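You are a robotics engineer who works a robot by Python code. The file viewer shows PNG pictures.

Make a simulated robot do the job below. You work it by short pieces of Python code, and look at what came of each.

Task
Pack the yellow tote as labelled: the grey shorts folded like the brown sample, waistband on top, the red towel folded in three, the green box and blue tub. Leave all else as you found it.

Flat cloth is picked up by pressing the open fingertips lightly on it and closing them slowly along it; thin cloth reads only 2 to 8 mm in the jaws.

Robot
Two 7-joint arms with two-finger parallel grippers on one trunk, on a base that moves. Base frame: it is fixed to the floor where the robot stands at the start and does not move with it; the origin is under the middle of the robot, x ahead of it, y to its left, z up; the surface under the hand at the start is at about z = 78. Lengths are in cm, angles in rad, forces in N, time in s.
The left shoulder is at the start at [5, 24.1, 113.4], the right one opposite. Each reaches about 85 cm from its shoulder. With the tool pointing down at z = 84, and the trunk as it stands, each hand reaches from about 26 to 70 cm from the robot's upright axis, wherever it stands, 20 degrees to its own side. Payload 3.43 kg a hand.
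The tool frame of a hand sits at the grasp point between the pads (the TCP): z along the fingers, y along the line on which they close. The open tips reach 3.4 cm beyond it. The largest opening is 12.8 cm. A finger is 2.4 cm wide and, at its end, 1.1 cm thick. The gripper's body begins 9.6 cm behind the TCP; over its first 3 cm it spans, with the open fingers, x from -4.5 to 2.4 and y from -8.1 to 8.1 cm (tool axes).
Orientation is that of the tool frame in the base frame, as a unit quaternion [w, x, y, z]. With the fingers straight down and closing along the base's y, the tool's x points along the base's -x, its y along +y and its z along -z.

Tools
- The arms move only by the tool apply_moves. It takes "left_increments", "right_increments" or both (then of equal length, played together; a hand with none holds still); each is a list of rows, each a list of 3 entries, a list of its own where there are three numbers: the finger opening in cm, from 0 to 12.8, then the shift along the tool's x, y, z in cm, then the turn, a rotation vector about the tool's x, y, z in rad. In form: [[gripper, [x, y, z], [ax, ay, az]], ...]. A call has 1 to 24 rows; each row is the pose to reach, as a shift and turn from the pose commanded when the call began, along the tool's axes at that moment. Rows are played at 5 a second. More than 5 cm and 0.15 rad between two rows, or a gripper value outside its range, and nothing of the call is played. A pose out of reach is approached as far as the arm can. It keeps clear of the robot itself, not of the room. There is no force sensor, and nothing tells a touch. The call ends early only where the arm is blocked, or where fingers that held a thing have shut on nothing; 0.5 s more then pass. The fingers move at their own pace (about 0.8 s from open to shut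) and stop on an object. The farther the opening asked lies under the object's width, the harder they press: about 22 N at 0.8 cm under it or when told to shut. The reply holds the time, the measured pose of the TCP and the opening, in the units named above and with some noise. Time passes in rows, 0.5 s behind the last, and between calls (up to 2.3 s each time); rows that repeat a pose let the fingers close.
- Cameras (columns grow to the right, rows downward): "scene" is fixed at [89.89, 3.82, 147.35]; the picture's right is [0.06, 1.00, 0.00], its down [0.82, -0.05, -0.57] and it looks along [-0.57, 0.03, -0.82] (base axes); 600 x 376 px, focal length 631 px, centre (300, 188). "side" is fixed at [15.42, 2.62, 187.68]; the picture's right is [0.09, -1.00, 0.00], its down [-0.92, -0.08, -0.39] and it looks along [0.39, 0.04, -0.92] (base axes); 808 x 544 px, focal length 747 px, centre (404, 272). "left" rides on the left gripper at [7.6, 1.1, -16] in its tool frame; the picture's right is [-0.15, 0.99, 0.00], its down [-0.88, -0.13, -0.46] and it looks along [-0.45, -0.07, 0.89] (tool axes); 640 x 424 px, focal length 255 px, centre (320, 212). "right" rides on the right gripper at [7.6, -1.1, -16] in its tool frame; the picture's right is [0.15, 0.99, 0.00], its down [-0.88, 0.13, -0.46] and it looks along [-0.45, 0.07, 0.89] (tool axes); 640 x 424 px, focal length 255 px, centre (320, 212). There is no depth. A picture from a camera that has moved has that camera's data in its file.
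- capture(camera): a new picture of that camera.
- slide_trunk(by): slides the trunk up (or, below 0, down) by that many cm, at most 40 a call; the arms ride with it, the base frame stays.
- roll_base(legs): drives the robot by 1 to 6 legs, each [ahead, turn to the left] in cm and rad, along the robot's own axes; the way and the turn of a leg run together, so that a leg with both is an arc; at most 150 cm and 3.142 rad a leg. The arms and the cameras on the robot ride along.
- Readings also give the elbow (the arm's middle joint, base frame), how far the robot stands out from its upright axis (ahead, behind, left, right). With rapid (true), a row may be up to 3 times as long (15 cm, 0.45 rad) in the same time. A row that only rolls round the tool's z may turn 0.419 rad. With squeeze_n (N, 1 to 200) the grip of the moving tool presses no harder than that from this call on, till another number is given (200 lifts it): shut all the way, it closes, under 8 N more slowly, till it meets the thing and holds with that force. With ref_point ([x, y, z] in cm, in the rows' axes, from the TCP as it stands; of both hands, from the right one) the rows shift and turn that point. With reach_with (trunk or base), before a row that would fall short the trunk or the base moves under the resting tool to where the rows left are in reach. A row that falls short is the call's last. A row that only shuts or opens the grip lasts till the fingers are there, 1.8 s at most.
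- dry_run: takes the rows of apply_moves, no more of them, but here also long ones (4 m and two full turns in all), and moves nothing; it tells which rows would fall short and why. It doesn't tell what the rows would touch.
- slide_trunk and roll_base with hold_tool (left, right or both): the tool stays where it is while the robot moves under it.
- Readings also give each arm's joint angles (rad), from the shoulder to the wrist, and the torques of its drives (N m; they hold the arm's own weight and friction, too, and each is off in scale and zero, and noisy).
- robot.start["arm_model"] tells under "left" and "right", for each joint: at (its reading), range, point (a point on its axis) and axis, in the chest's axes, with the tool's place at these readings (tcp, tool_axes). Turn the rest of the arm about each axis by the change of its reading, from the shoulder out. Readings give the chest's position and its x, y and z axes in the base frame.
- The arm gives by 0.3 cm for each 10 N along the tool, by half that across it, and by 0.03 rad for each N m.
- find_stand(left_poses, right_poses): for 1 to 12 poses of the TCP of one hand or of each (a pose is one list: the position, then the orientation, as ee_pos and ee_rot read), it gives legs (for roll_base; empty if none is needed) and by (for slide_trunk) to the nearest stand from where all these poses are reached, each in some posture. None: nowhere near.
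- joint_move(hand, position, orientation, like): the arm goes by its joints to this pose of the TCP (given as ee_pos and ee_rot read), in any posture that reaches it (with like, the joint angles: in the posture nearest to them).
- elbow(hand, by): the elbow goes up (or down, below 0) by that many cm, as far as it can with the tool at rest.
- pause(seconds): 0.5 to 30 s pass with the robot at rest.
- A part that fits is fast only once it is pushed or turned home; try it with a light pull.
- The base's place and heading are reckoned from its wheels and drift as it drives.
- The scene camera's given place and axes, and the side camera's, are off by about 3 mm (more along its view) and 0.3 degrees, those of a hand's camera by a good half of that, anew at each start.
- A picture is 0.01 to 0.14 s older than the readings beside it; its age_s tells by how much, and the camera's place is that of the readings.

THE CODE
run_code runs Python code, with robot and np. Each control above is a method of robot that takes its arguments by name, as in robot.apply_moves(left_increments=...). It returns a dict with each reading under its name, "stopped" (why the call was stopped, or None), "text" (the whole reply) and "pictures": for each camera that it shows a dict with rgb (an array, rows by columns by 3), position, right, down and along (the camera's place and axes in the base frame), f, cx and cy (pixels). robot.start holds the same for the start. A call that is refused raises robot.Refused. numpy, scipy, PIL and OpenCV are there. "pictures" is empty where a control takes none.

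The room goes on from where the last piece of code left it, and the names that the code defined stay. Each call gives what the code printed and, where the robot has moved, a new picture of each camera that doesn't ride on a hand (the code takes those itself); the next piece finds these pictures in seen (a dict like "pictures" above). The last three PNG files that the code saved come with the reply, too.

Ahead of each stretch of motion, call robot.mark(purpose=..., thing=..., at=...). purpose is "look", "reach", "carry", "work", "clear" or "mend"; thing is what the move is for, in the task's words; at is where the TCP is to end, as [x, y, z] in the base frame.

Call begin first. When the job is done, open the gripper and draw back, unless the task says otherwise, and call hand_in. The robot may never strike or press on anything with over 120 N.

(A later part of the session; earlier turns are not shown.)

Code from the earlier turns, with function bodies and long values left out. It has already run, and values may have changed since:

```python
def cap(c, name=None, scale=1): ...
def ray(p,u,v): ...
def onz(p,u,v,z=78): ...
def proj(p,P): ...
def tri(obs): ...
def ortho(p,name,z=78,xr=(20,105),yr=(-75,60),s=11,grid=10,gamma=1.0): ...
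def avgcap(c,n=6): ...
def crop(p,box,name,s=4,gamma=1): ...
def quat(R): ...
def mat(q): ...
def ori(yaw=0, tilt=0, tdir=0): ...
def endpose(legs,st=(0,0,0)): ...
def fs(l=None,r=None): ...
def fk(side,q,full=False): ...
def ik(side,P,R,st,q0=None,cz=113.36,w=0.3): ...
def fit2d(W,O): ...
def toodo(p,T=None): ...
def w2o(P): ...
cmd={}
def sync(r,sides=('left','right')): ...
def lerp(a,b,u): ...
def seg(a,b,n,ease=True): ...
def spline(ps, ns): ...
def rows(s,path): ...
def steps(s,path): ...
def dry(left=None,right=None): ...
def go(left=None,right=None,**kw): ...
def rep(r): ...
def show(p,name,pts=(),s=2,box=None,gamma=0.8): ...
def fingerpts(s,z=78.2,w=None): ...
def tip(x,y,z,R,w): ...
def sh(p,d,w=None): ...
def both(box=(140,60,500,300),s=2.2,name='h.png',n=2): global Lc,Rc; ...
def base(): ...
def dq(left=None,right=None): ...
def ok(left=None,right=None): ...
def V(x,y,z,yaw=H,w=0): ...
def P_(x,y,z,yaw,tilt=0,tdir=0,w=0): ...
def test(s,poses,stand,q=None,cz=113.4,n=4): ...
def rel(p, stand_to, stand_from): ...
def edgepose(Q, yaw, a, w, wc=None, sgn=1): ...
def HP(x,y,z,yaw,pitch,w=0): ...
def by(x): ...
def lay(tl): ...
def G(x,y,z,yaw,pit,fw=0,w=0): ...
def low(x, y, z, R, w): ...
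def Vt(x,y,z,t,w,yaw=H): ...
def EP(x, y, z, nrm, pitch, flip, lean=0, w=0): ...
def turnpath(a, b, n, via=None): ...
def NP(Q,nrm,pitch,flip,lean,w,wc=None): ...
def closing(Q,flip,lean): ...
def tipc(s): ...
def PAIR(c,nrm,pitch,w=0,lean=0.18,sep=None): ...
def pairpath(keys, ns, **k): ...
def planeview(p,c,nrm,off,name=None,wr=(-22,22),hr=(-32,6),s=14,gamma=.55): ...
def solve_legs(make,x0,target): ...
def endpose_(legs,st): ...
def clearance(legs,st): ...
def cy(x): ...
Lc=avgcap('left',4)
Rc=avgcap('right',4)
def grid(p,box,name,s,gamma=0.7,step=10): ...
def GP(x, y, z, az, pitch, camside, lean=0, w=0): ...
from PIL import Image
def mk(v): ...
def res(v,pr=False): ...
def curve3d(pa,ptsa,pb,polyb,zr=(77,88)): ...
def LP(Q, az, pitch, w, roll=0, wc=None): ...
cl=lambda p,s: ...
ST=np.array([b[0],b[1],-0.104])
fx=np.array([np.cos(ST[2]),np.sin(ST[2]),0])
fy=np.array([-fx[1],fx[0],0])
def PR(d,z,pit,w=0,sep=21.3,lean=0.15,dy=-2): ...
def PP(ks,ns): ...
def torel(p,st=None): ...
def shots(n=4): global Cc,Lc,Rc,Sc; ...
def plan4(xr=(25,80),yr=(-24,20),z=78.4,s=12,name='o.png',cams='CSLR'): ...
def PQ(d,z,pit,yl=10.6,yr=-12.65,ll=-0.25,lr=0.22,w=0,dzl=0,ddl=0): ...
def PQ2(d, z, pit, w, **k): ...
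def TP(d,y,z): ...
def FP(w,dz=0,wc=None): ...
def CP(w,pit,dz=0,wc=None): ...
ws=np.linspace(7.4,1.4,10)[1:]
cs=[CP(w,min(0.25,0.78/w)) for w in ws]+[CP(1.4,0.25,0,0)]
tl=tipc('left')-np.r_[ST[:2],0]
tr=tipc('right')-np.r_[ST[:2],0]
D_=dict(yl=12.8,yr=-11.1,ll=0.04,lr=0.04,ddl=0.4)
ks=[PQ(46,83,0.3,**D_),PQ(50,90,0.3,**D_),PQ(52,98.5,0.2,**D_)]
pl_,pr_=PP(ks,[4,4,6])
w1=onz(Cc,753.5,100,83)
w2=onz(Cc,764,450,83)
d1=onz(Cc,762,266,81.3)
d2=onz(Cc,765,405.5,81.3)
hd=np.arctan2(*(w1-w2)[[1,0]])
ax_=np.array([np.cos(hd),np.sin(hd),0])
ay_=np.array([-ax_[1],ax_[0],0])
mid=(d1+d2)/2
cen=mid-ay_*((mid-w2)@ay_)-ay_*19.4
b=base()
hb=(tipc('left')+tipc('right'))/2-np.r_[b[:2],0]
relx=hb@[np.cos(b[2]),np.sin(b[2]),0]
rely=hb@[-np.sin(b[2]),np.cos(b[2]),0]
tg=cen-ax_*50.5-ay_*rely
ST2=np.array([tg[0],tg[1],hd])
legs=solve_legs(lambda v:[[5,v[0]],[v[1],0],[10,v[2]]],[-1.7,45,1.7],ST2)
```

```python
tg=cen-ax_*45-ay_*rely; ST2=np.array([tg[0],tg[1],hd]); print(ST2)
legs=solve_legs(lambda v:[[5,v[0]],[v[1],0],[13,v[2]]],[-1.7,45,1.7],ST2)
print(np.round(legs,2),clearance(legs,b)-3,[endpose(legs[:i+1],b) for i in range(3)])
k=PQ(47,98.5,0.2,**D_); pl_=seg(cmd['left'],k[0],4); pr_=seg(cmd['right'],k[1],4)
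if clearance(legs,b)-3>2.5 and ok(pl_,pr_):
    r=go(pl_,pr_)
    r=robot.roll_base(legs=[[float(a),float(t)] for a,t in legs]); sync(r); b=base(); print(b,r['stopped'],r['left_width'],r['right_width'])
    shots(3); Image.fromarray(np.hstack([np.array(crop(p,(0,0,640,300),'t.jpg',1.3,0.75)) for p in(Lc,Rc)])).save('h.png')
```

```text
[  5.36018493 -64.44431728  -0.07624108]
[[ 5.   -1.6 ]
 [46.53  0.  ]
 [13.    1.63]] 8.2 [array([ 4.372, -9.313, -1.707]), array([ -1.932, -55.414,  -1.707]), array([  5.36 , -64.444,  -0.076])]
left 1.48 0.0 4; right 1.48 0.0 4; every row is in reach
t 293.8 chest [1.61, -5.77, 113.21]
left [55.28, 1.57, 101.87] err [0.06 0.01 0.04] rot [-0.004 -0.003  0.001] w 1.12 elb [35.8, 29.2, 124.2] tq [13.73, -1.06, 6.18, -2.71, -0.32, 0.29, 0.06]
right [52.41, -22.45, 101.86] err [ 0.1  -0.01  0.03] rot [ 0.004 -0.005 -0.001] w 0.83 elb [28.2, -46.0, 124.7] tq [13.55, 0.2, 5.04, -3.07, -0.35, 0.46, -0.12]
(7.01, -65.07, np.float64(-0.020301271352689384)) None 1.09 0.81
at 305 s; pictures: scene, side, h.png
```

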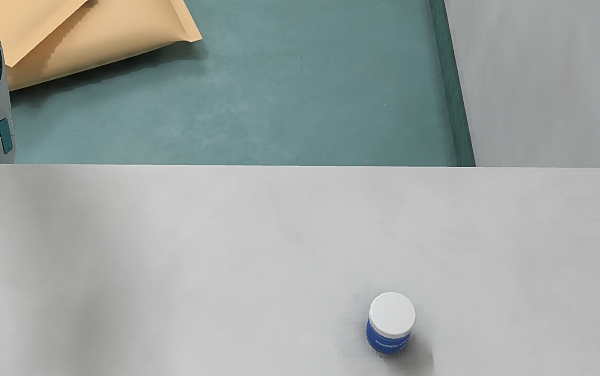

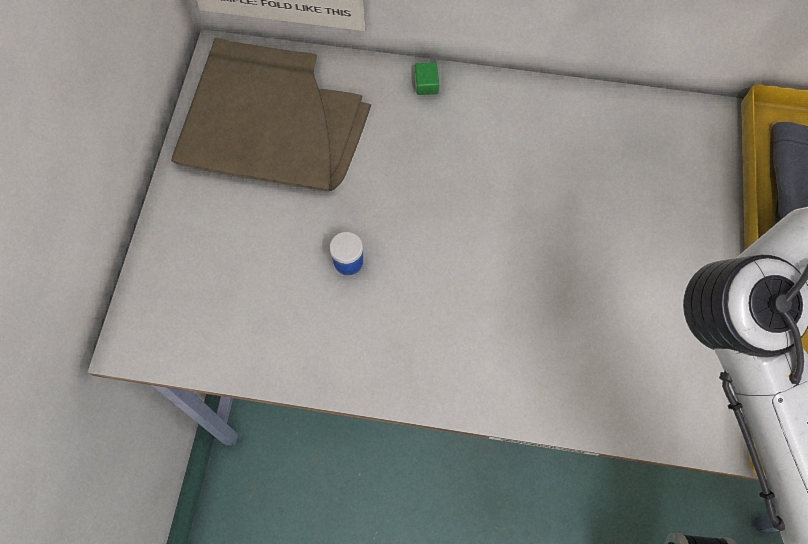

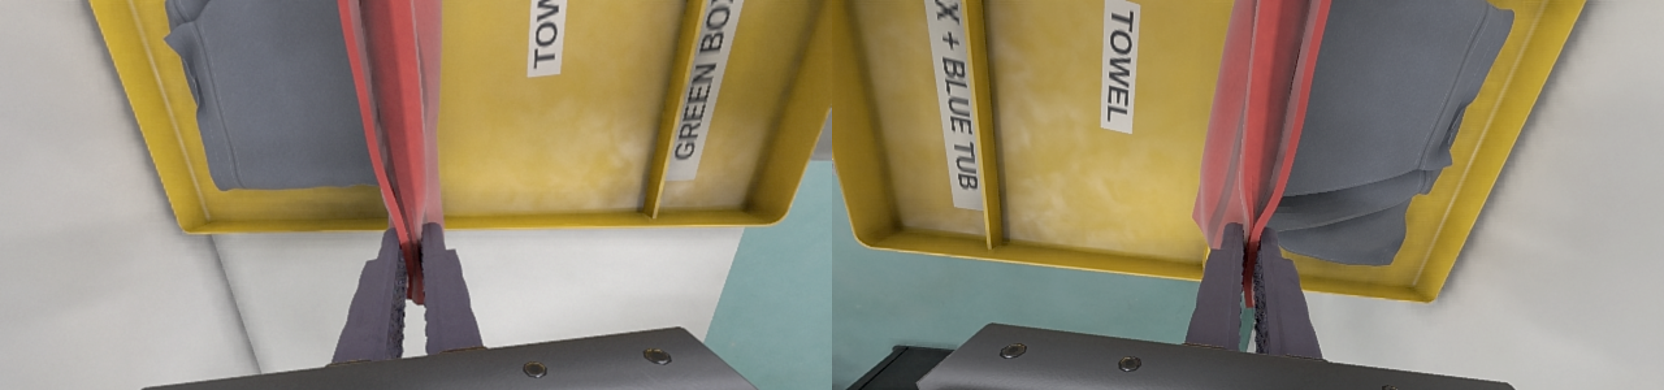

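```python
ims=[np.array(ortho(p,None,z,(25,70),(-92,-42),14,5,0.7)) for z in(81.3,78.35) for p in(Lc,Rc)]
Image.fromarray(np.vstack([np.hstack(ims[:2]),np.hstack(ims[2:])])).save('o.png')
print(tipc('left'),tipc('right'))
```

```text
[ 60.5182178  -53.2110682   98.59929666] [ 59.78516131 -77.16567396  98.46207316]
at 305 s; pictures: o.png
```

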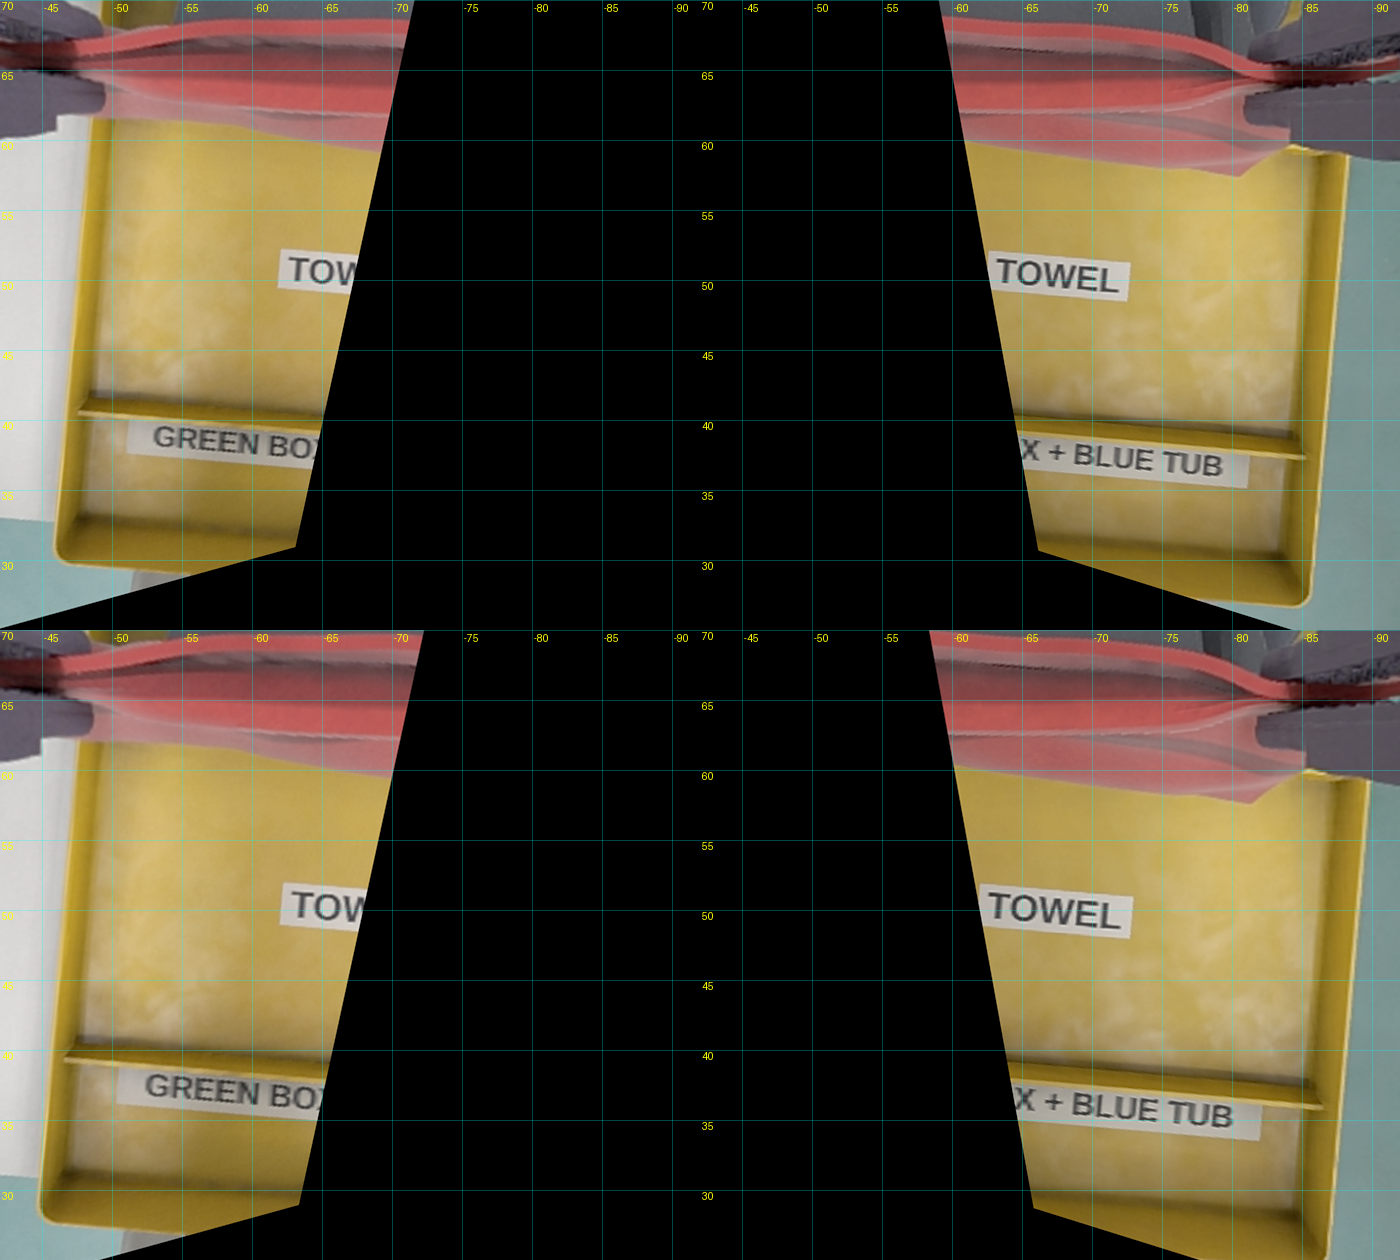

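```python
ST_tab=ST.copy()
ST=np.array([49.95,-67.35,-0.085]); fx=np.array([np.cos(ST[2]),np.sin(ST[2]),0]); fy=np.array([-fx[1],fx[0],0]); N1=ST[2]+np.pi
E_=dict(yl=12.0,yr=-12.0,ll=0.04,lr=0.04,ddl=0.0)
k=PQ(6.5,92.5,0.65,**E_); pl_=seg(cmd['left'],k[0],8); pr_=seg(cmd['right'],k[1],8)
if ok(pl_,pr_):
    robot.mark(purpose='carry',thing='red towel',at=np.round(PQ(-3.1,79.6,0.25,**E_)[0][0],1).tolist())
    r=go(pl_,pr_)
    shots(3); Image.fromarray(np.hstack([np.array(crop(p,(100,0,540,300),'t.jpg',1.8,0.75)) for p in(Lc,Rc)])).save('h.png')
    plan4(xr=(-14,20),yr=(-22,22),z=81,s=14,cams='LR')
```

```text
left 1.31 0.07 8; right 1.4 0.07 8; every row is in reach
t 307.4 chest [7.02, -65.05, 113.19]
left [55.39, -55.62, 95.2] err [-0.02  0.02 -0.  ] rot [-0.002  0.004  0.001] w 1.09 elb [37.3, -24.9, 122.5] tq [12.28, -0.95, 5.94, -2.01, -0.91, 0.07, 0.0]
right [53.25, -79.79, 95.15] err [-0.1   0.03 -0.05] rot [0.    0.003 0.001] w 0.81 elb [34.4, -107.8, 123.2] tq [10.93, -1.48, 5.18, -1.93, -0.91, 0.49, 0.02]
at 308 s; pictures: scene, side, h.png, o.png
```

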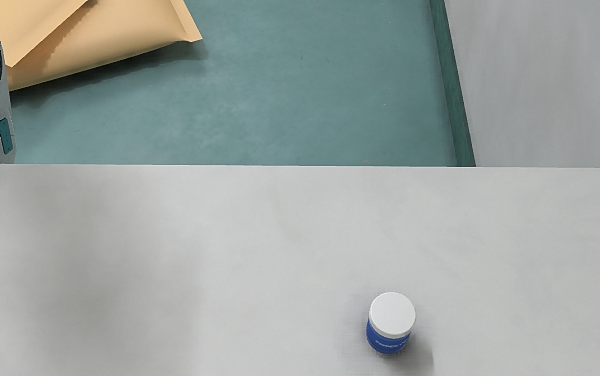

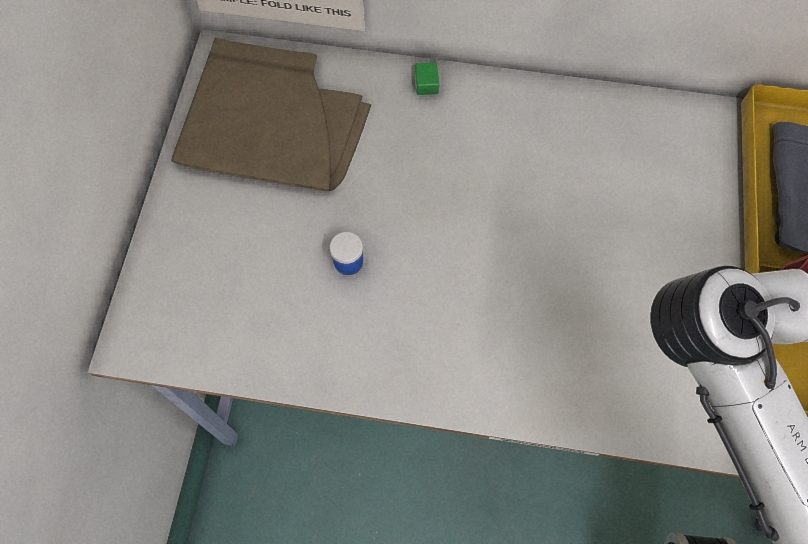

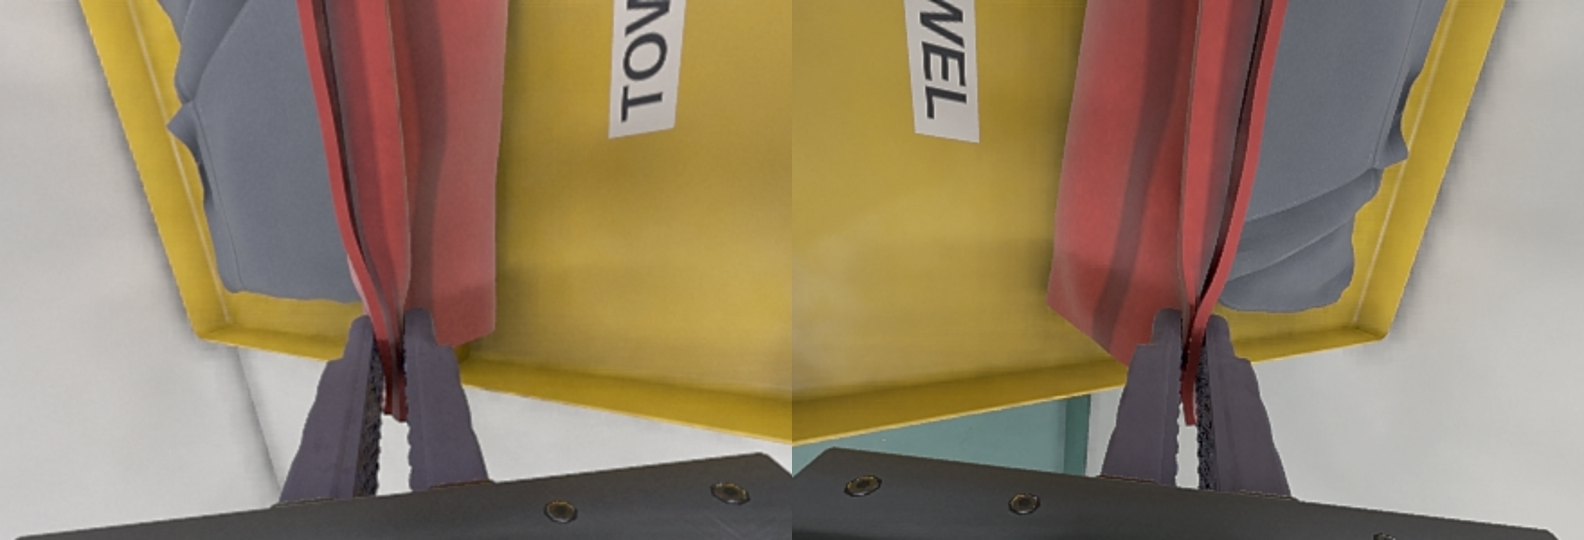

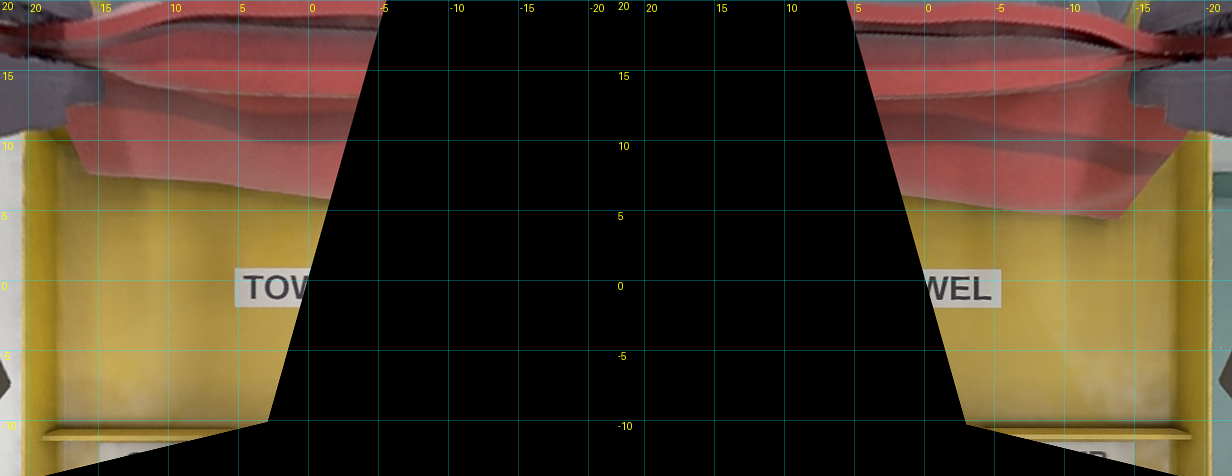

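```python
ks=[PQ(13.8,95.2,0.68,**{**E_,'ddl':-1.5}),PQ(11.8,92.6,0.7,**{**E_,'ddl':-1.0}),PQ(6,88.6,0.72,**E_),PQ(1,83.8,0.6,**E_),PQ(-2.0,80.8,0.45,**E_)]
pl_,pr_=PP(ks,[5,4,5,5,4])
if ok(pl_,pr_):
    r=go(pl_,pr_)
    shots(3); Image.fromarray(np.hstack([np.array(crop(p,(100,0,540,300),'t.jpg',1.8,0.75)) for p in(Lc,Rc)])).save('h.png')
    plan4(xr=(-14,20),yr=(-22,22),z=79.6,s=14,cams='LR')
```

```text
left 2.14 0.038 23; right 2.59 0.038 23; every row is in reach
t 312.5 chest [7.01, -65.06, 113.11]
left [47.4, -55.0, 83.91] err [-0.12 -0.04  0.05] rot [0.001 0.    0.003] w 1.07 elb [39.2, -25.6, 116.9] tq [10.36, 0.0, 5.37, 0.5, -0.38, 0.03, 0.0]
right [45.42, -79.13, 83.89] err [-0.03  0.02  0.03] rot [ 0.002 -0.002  0.002] w 0.81 elb [36.9, -106.7, 117.2] tq [11.36, 0.21, 4.88, -0.29, -0.26, 0.2, -0.05]
at 313 s; pictures: scene, side, h.png, o.png
```

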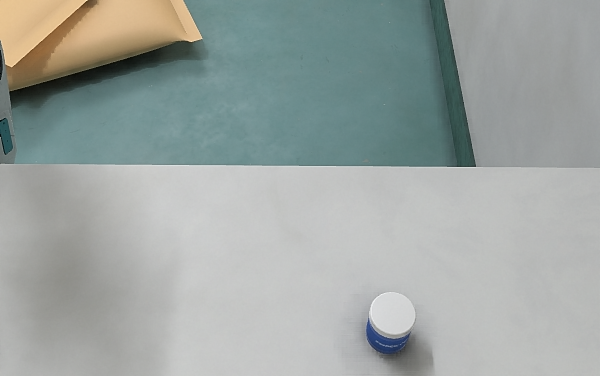

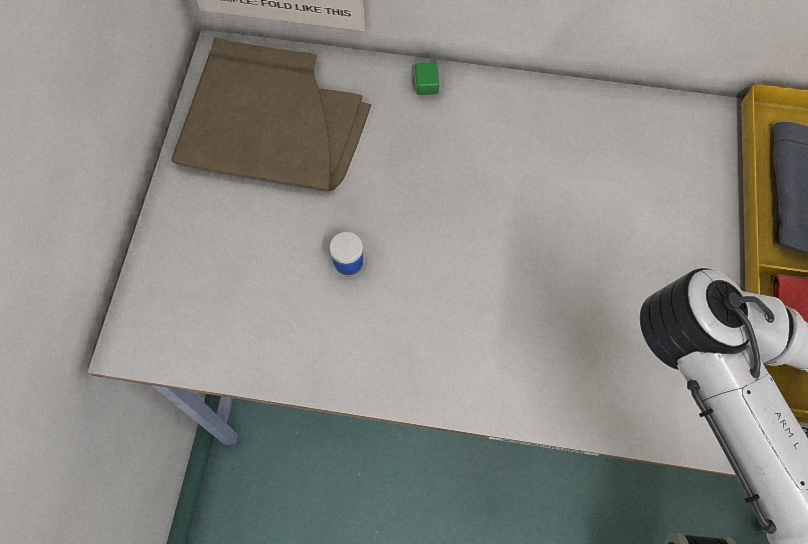

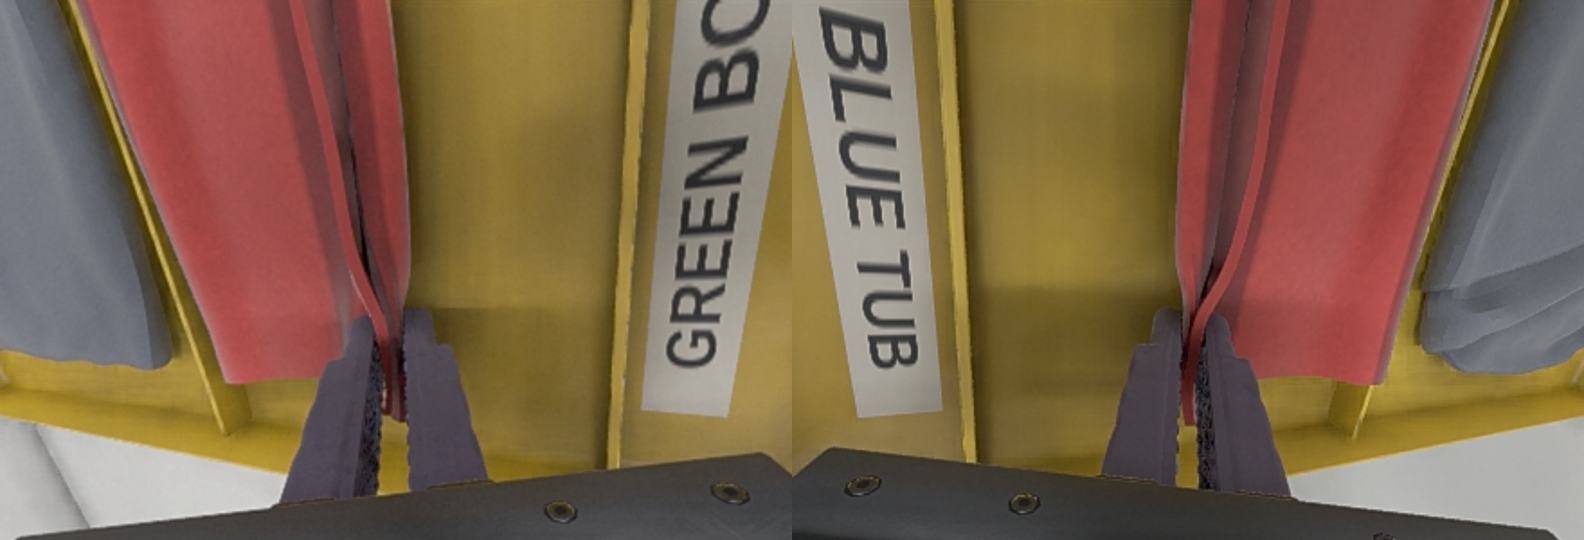

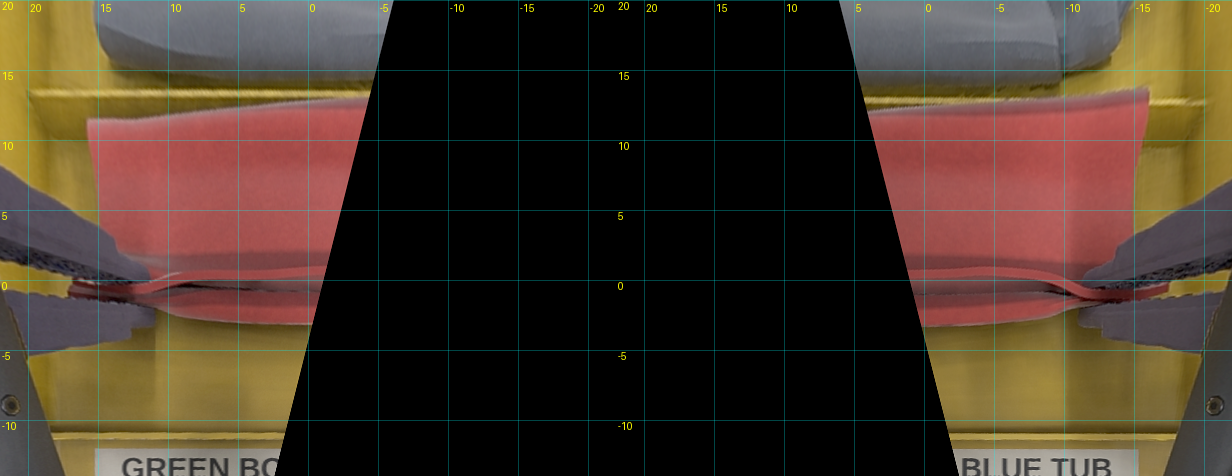

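```python
k=PQ(-3.9,79.7,0.32,**{**E_,'ddl':0.5})
pl_=seg(cmd['left'],k[0],5); pr_=seg(cmd['right'],k[1],5)
if ok(pl_,pr_):
    r=go(pl_,pr_)
    shots(3); Image.fromarray(np.hstack([np.array(crop(p,(100,0,540,300),'t.jpg',1.8,0.75)) for p in(Lc,Rc)])).save('h.png')
    plan4(xr=(-14,20),yr=(-22,22),z=79.8,s=14,cams='LR')
```

```text
left 0.34 0.032 5; right 0.44 0.032 5; every row is in reach
t 314.2 chest [7.0, -65.06, 113.13]
left [46.51, -54.93, 82.96] err [-0.02 -0.05  0.04] rot [0.    0.001 0.004] w 1.04 elb [39.2, -25.6, 116.9] tq [10.93, -0.6, 5.6, 0.01, 0.03, -0.01, 0.0]
right [43.93, -78.96, 83.04] err [-0.04  0.06  0.12] rot [0.005 0.    0.003] w 0.81 elb [36.7, -106.9, 117.5] tq [9.31, -0.04, 4.42, -0.26, -0.11, 0.12, 0.03]
at 314 s; pictures: scene, side, h.png, o.png
```

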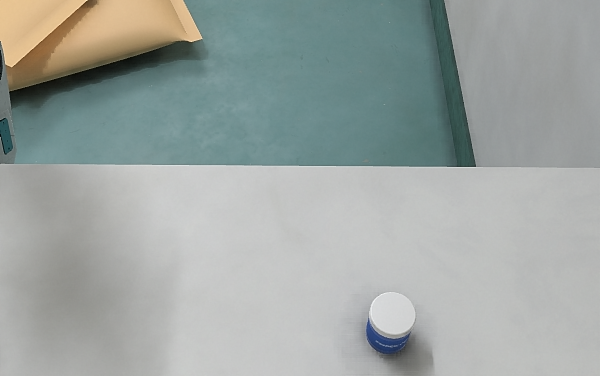

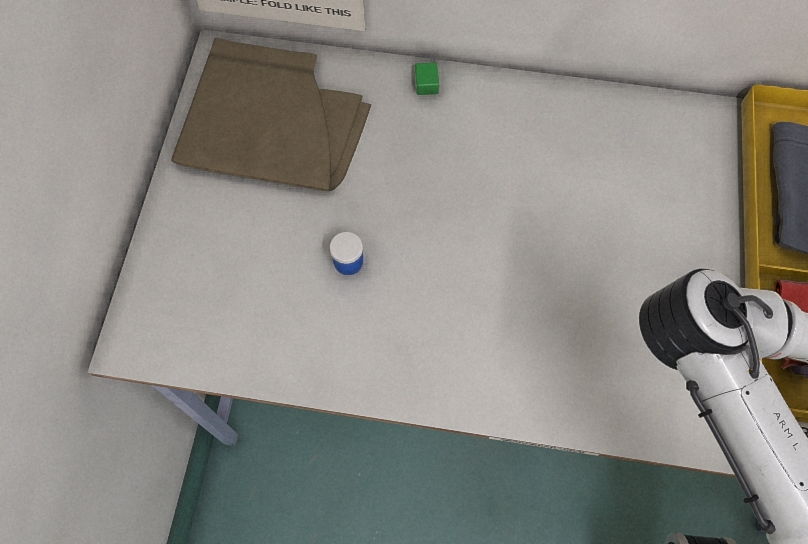

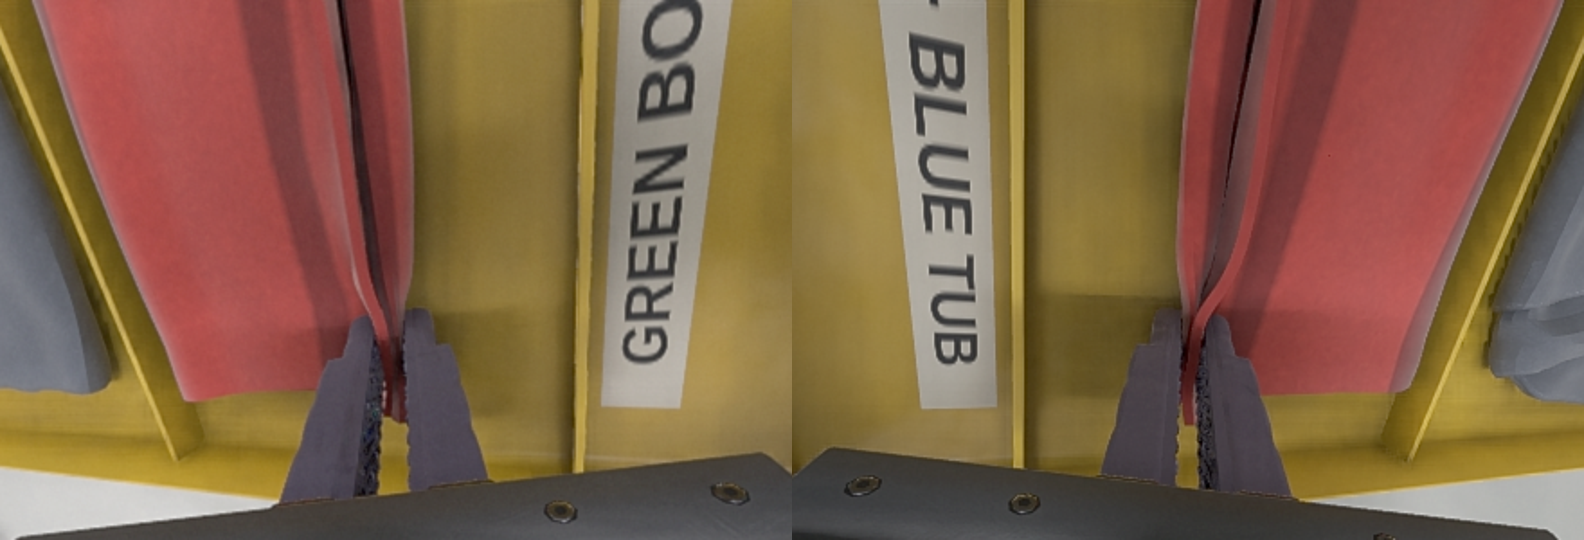

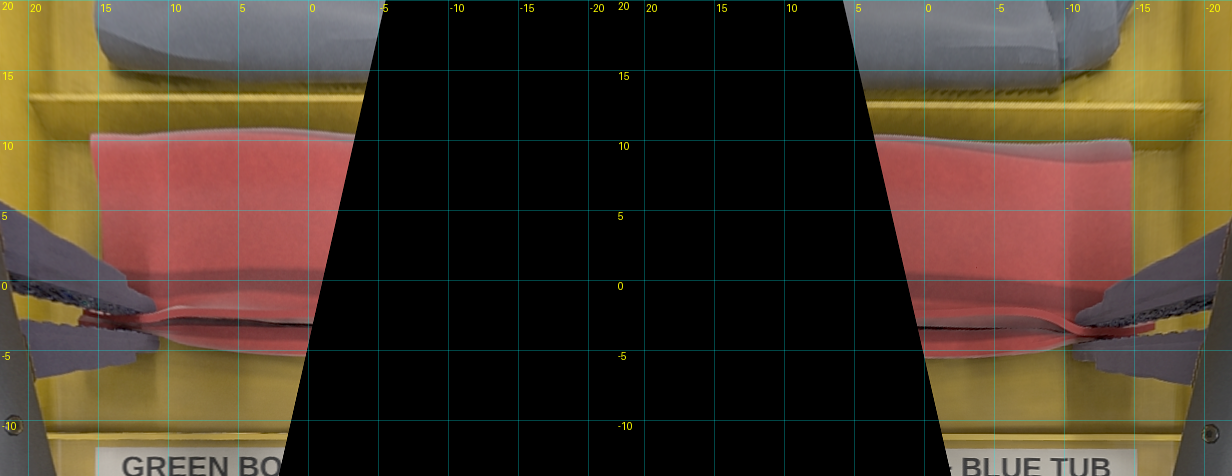

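```python
def inner(side):
    P,R,w=cmd[side]; y=R[:,1]*np.sign(R[:,1]@fx); return P+3.4*R[:,2]+0.5*y
QL,QR=inner('left'),inner('right')
def OP(w,pit,dz=0,dd=0):
    d=np.array([0,0,dz])+dd*fx
    return NP(QL+d,N1,pit,0,0.04,w),NP(QR+d,N1,pit,1,-0.04,w)
cs=[OP(w,p,dz) for w,p,dz in zip(np.linspace(1.0,4.8,6)[1:],np.linspace(0.32,0.16,6)[1:],np.linspace(0,-0.35,6)[1:])]
pl_=[c[0] for c in cs]; pr_=[c[1] for c in cs]
up=[OP(4.8,0.16,2.5,-0.3),OP(4.8,0.16,7,-0.5)]
pl_+=spline([pl_[-1]]+[u[0] for u in up],[3,3]); pr_+=spline([pr_[-1]]+[u[1] for u in up],[3,3])
if ok(pl_,pr_):
    robot.mark(purpose='clear',thing='red towel',at=np.round(pl_[-1][0],1).tolist())
    r=go(pl_,pr_)
    shots(4); Image.fromarray(np.hstack([np.array(crop(p,(100,0,540,300),'t.jpg',1.8,0.75)) for p in(Lc,Rc)])).save('h.png')
    plan4(xr=(-14,20),yr=(-22,22),z=79.6,s=16,cams='LR')
```

```text
left 1.7 0.032 11; right 1.7 0.032 11; every row is in reach
t 317.1 chest [7.02, -65.06, 113.13]
left [44.58, -54.73, 89.83] err [-0.09 -0.01  0.  ] rot [-0.002  0.004 -0.003] w 4.78 elb [37.7, -24.6, 120.9] tq [10.51, -1.4, 6.0, -1.24, -0.21, -0.19, 0.02]
right [42.03, -78.84, 89.82] err [-0.08  0.02 -0.01] rot [ 0.002 -0.004  0.002] w 4.81 elb [34.7, -108.2, 121.4] tq [10.0, -1.74, 4.74, -1.49, -0.31, -0.01, 0.01]
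at 317 s; pictures: scene, side, h.png, o.png
```

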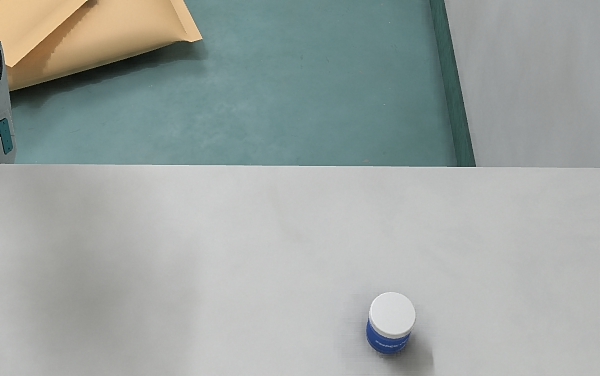

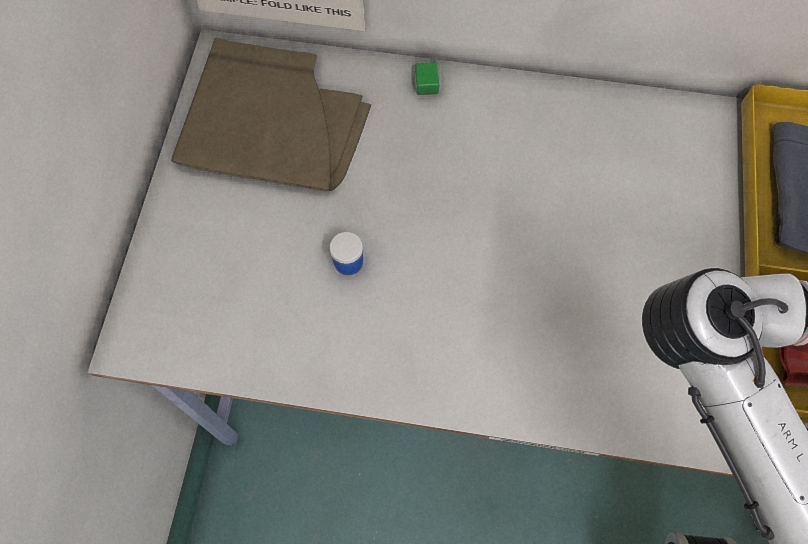

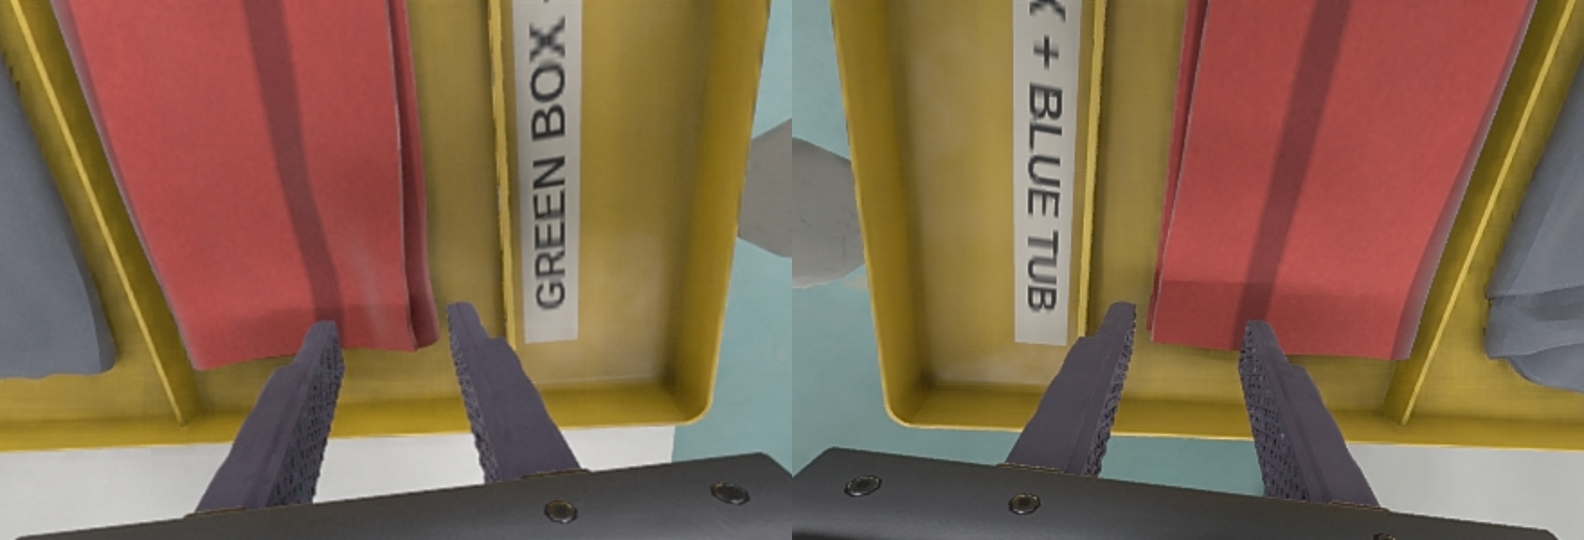

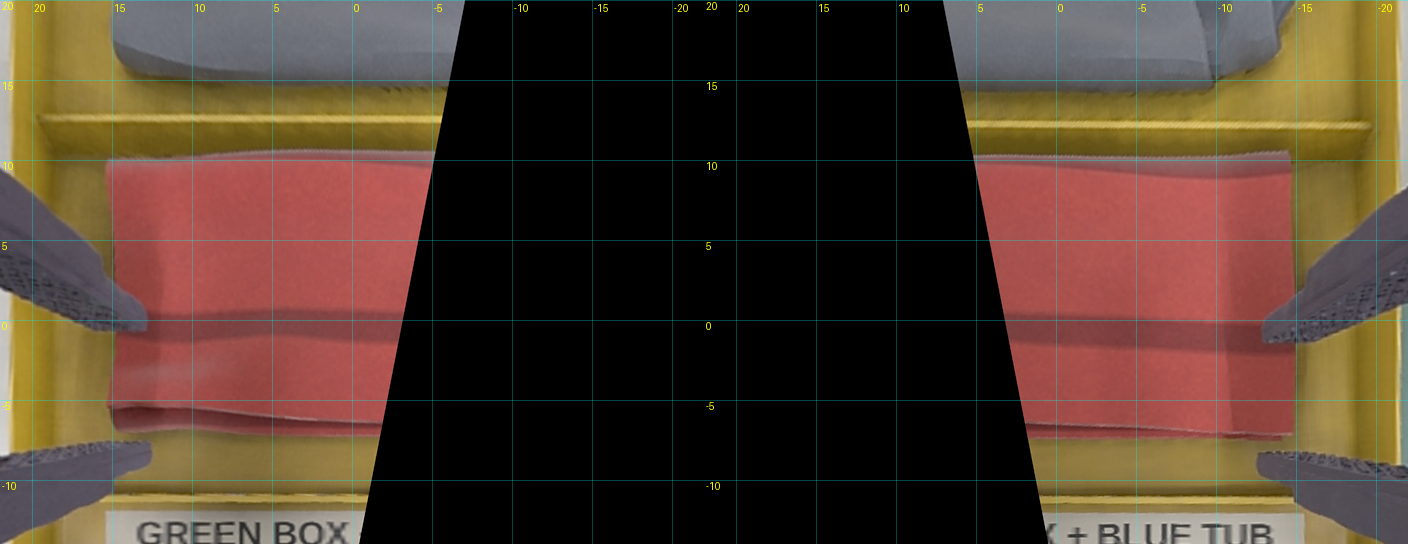

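```python
Cc=toodo(avgcap('side',10)); crop(Cc,(750,320,808,430),'c.png',10,0.6)
Lc=avgcap('left',8);Rc=avgcap('right',8)
Image.fromarray(np.hstack([np.array(crop(Lc,(270,0,400,220),'t.jpg',5,0.6)),np.array(crop(Rc,(240,0,370,220),'t.jpg',5,0.6))])).save('h.png')
ims=[np.array(ortho(torel(p),None,z,(-13,2),(-5,5),30,1,0.6)) for z in(79,80,81) for p in(Lc,Rc)]
Image.fromarray(np.hstack(ims)).save('o.png')
print(torel(Lc)['position'],torel(Rc)['position'])
```

```text
[-10.06731001   5.19406096 105.7       ] [-10.73387196  -5.24019968 105.65      ]
at 317 s; pictures: c.png, h.png, o.png
```

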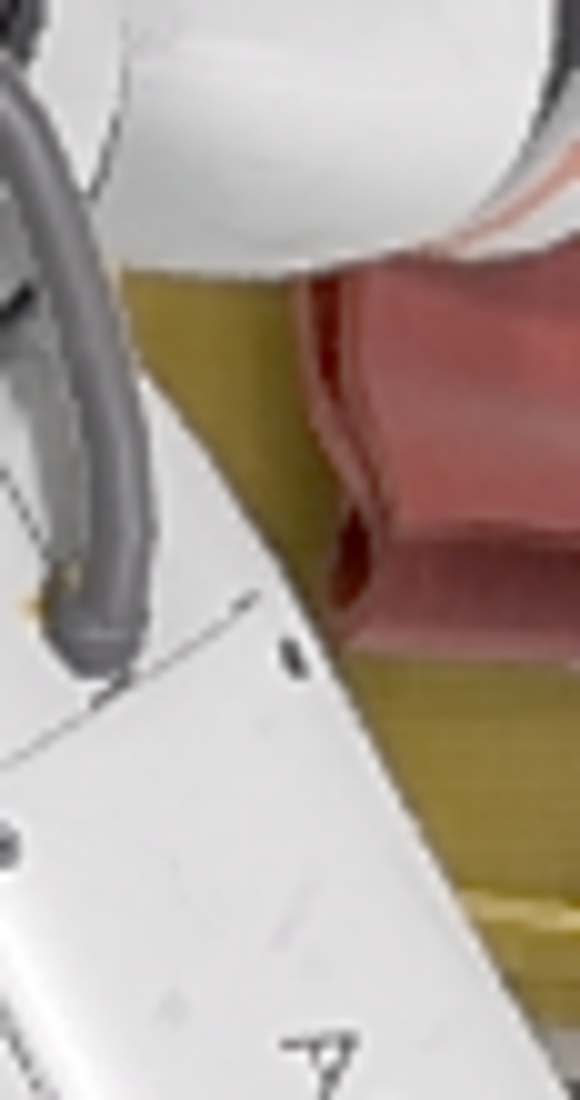

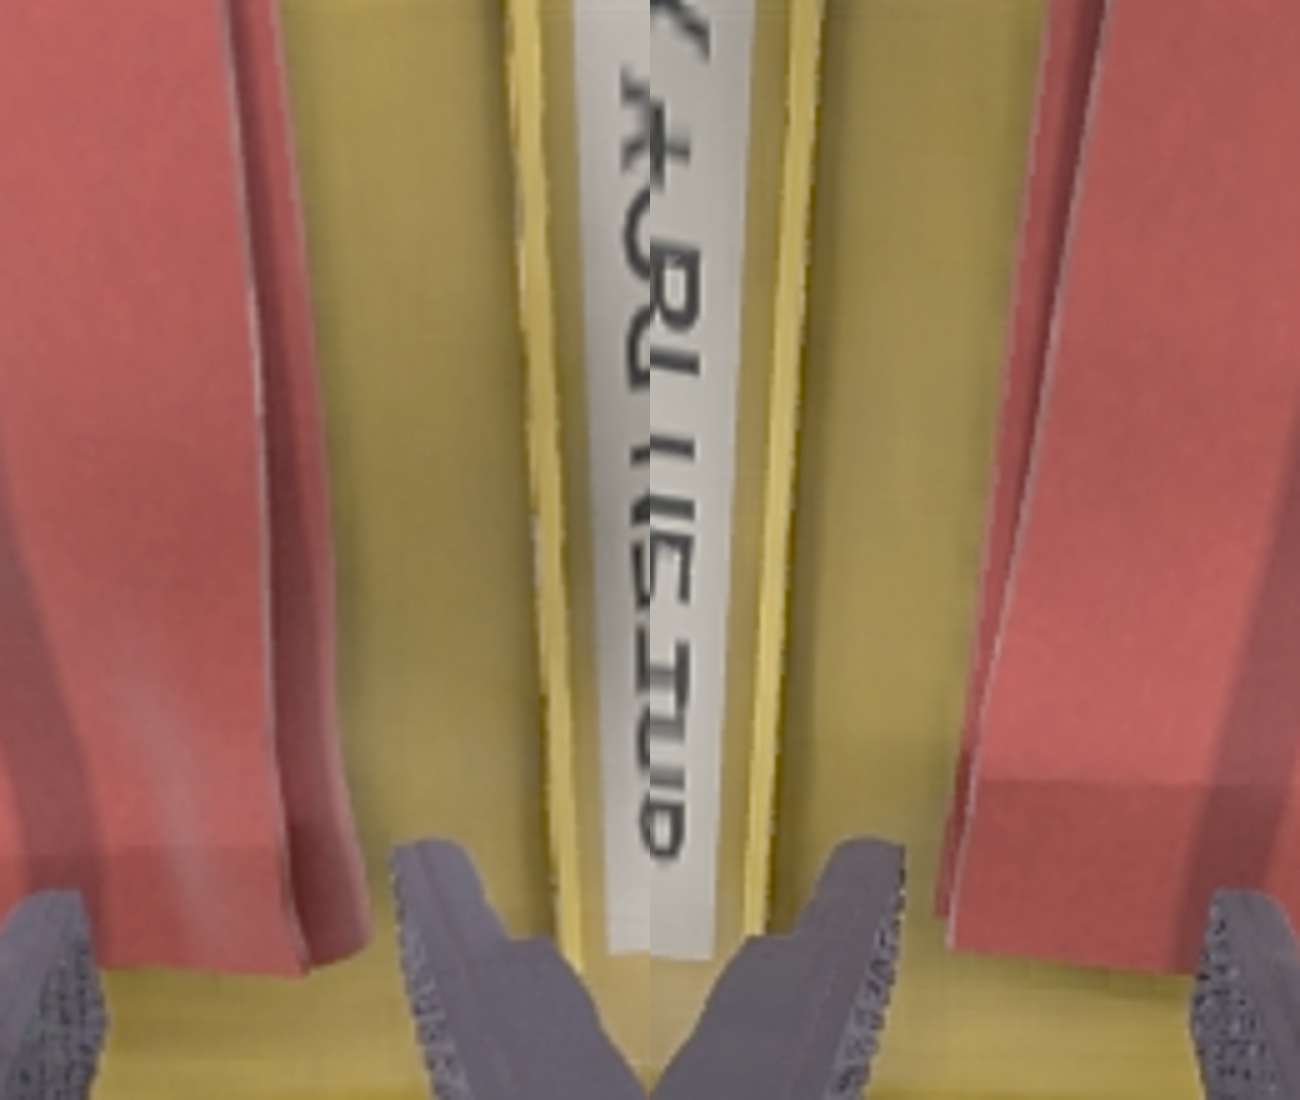

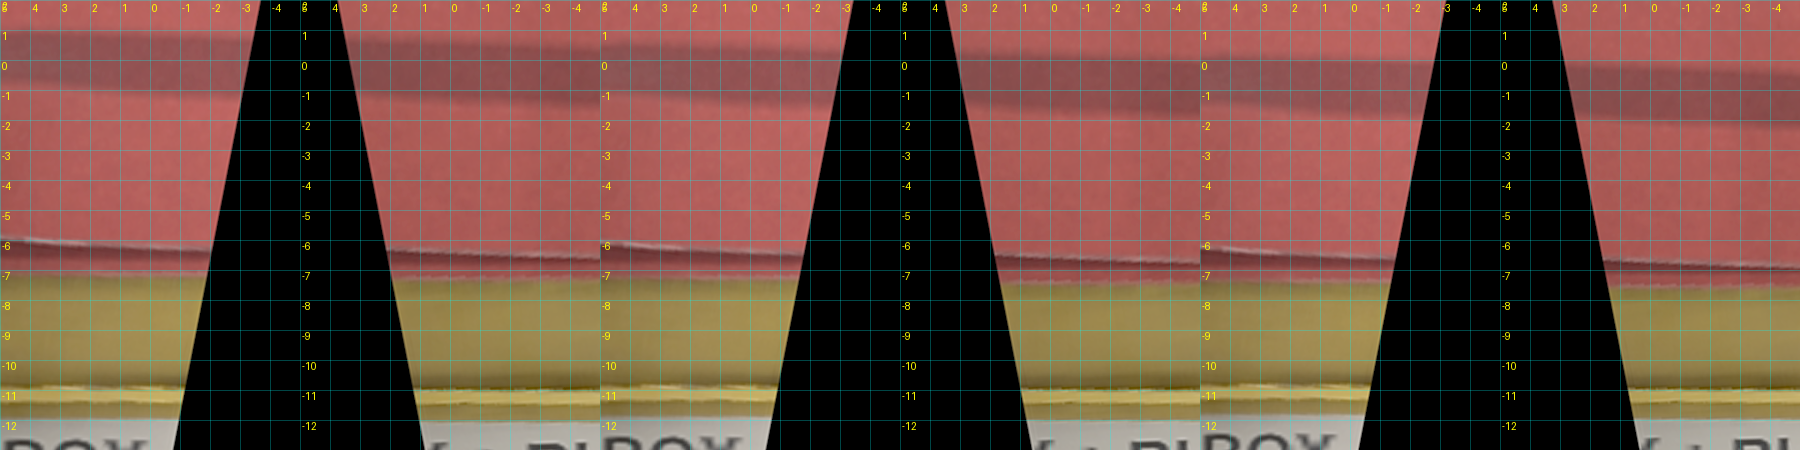

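```python
G_=dict(yl=9.5,yr=-9.5,ll=0.13,lr=0.13,ddl=0.4)
ks=[PQ(-1.9,82.5,-0.15,**G_),PQ(-2.4,79.85,-0.22,**G_),PQ(-4.5,79.8,-0.22,**G_),PQ(-6.6,79.95,-0.22,**G_),PQ(-7.2,82.5,-0.15,**G_),PQ(-6,88,0.1,w=2,**G_)]
pl_,pr_=PP(ks,[5,3,3,3,2,4])
print(min(float(np.linalg.norm(cl(p,1)-cl(q,-1))) for p,q in zip(pl_,pr_)))
if ok(pl_,pr_):
    robot.mark(purpose='mend',thing='red towel',at=np.round(ks[3][0][0],1).tolist())
    r=go(pl_,pr_)
    shots(5); Image.fromarray(np.hstack([np.array(crop(p,(100,0,540,300),'t.jpg',1.8,0.75)) for p in(Lc,Rc)])).save('h.png')
    plan4(xr=(-14,20),yr=(-22,22),z=79.6,s=16,cams='LR'); crop(Cc,(750,270,808,430),'c.png',7,0.6)
```

```text
8.597284074358754
left 1.98 0.065 20; right 2.01 0.065 20; every row is in reach
t 321.6 chest [7.02, -65.05, 113.17]
left [44.85, -56.92, 91.37] err [-0.03  0.02  0.02] rot [0.001 0.004 0.002] w 1.98 elb [37.8, -24.7, 120.9] tq [10.56, -1.58, 6.31, -1.34, 0.01, -0.28, -0.06]
right [42.75, -76.72, 91.33] err [-0.04 -0.   -0.02] rot [ 0.003 -0.001  0.002] w 1.98 elb [34.6, -108.4, 121.5] tq [10.11, -1.29, 5.37, -2.01, 0.0, -0.21, -0.12]
at 322 s; pictures: scene, side, h.png, o.png, c.png
```

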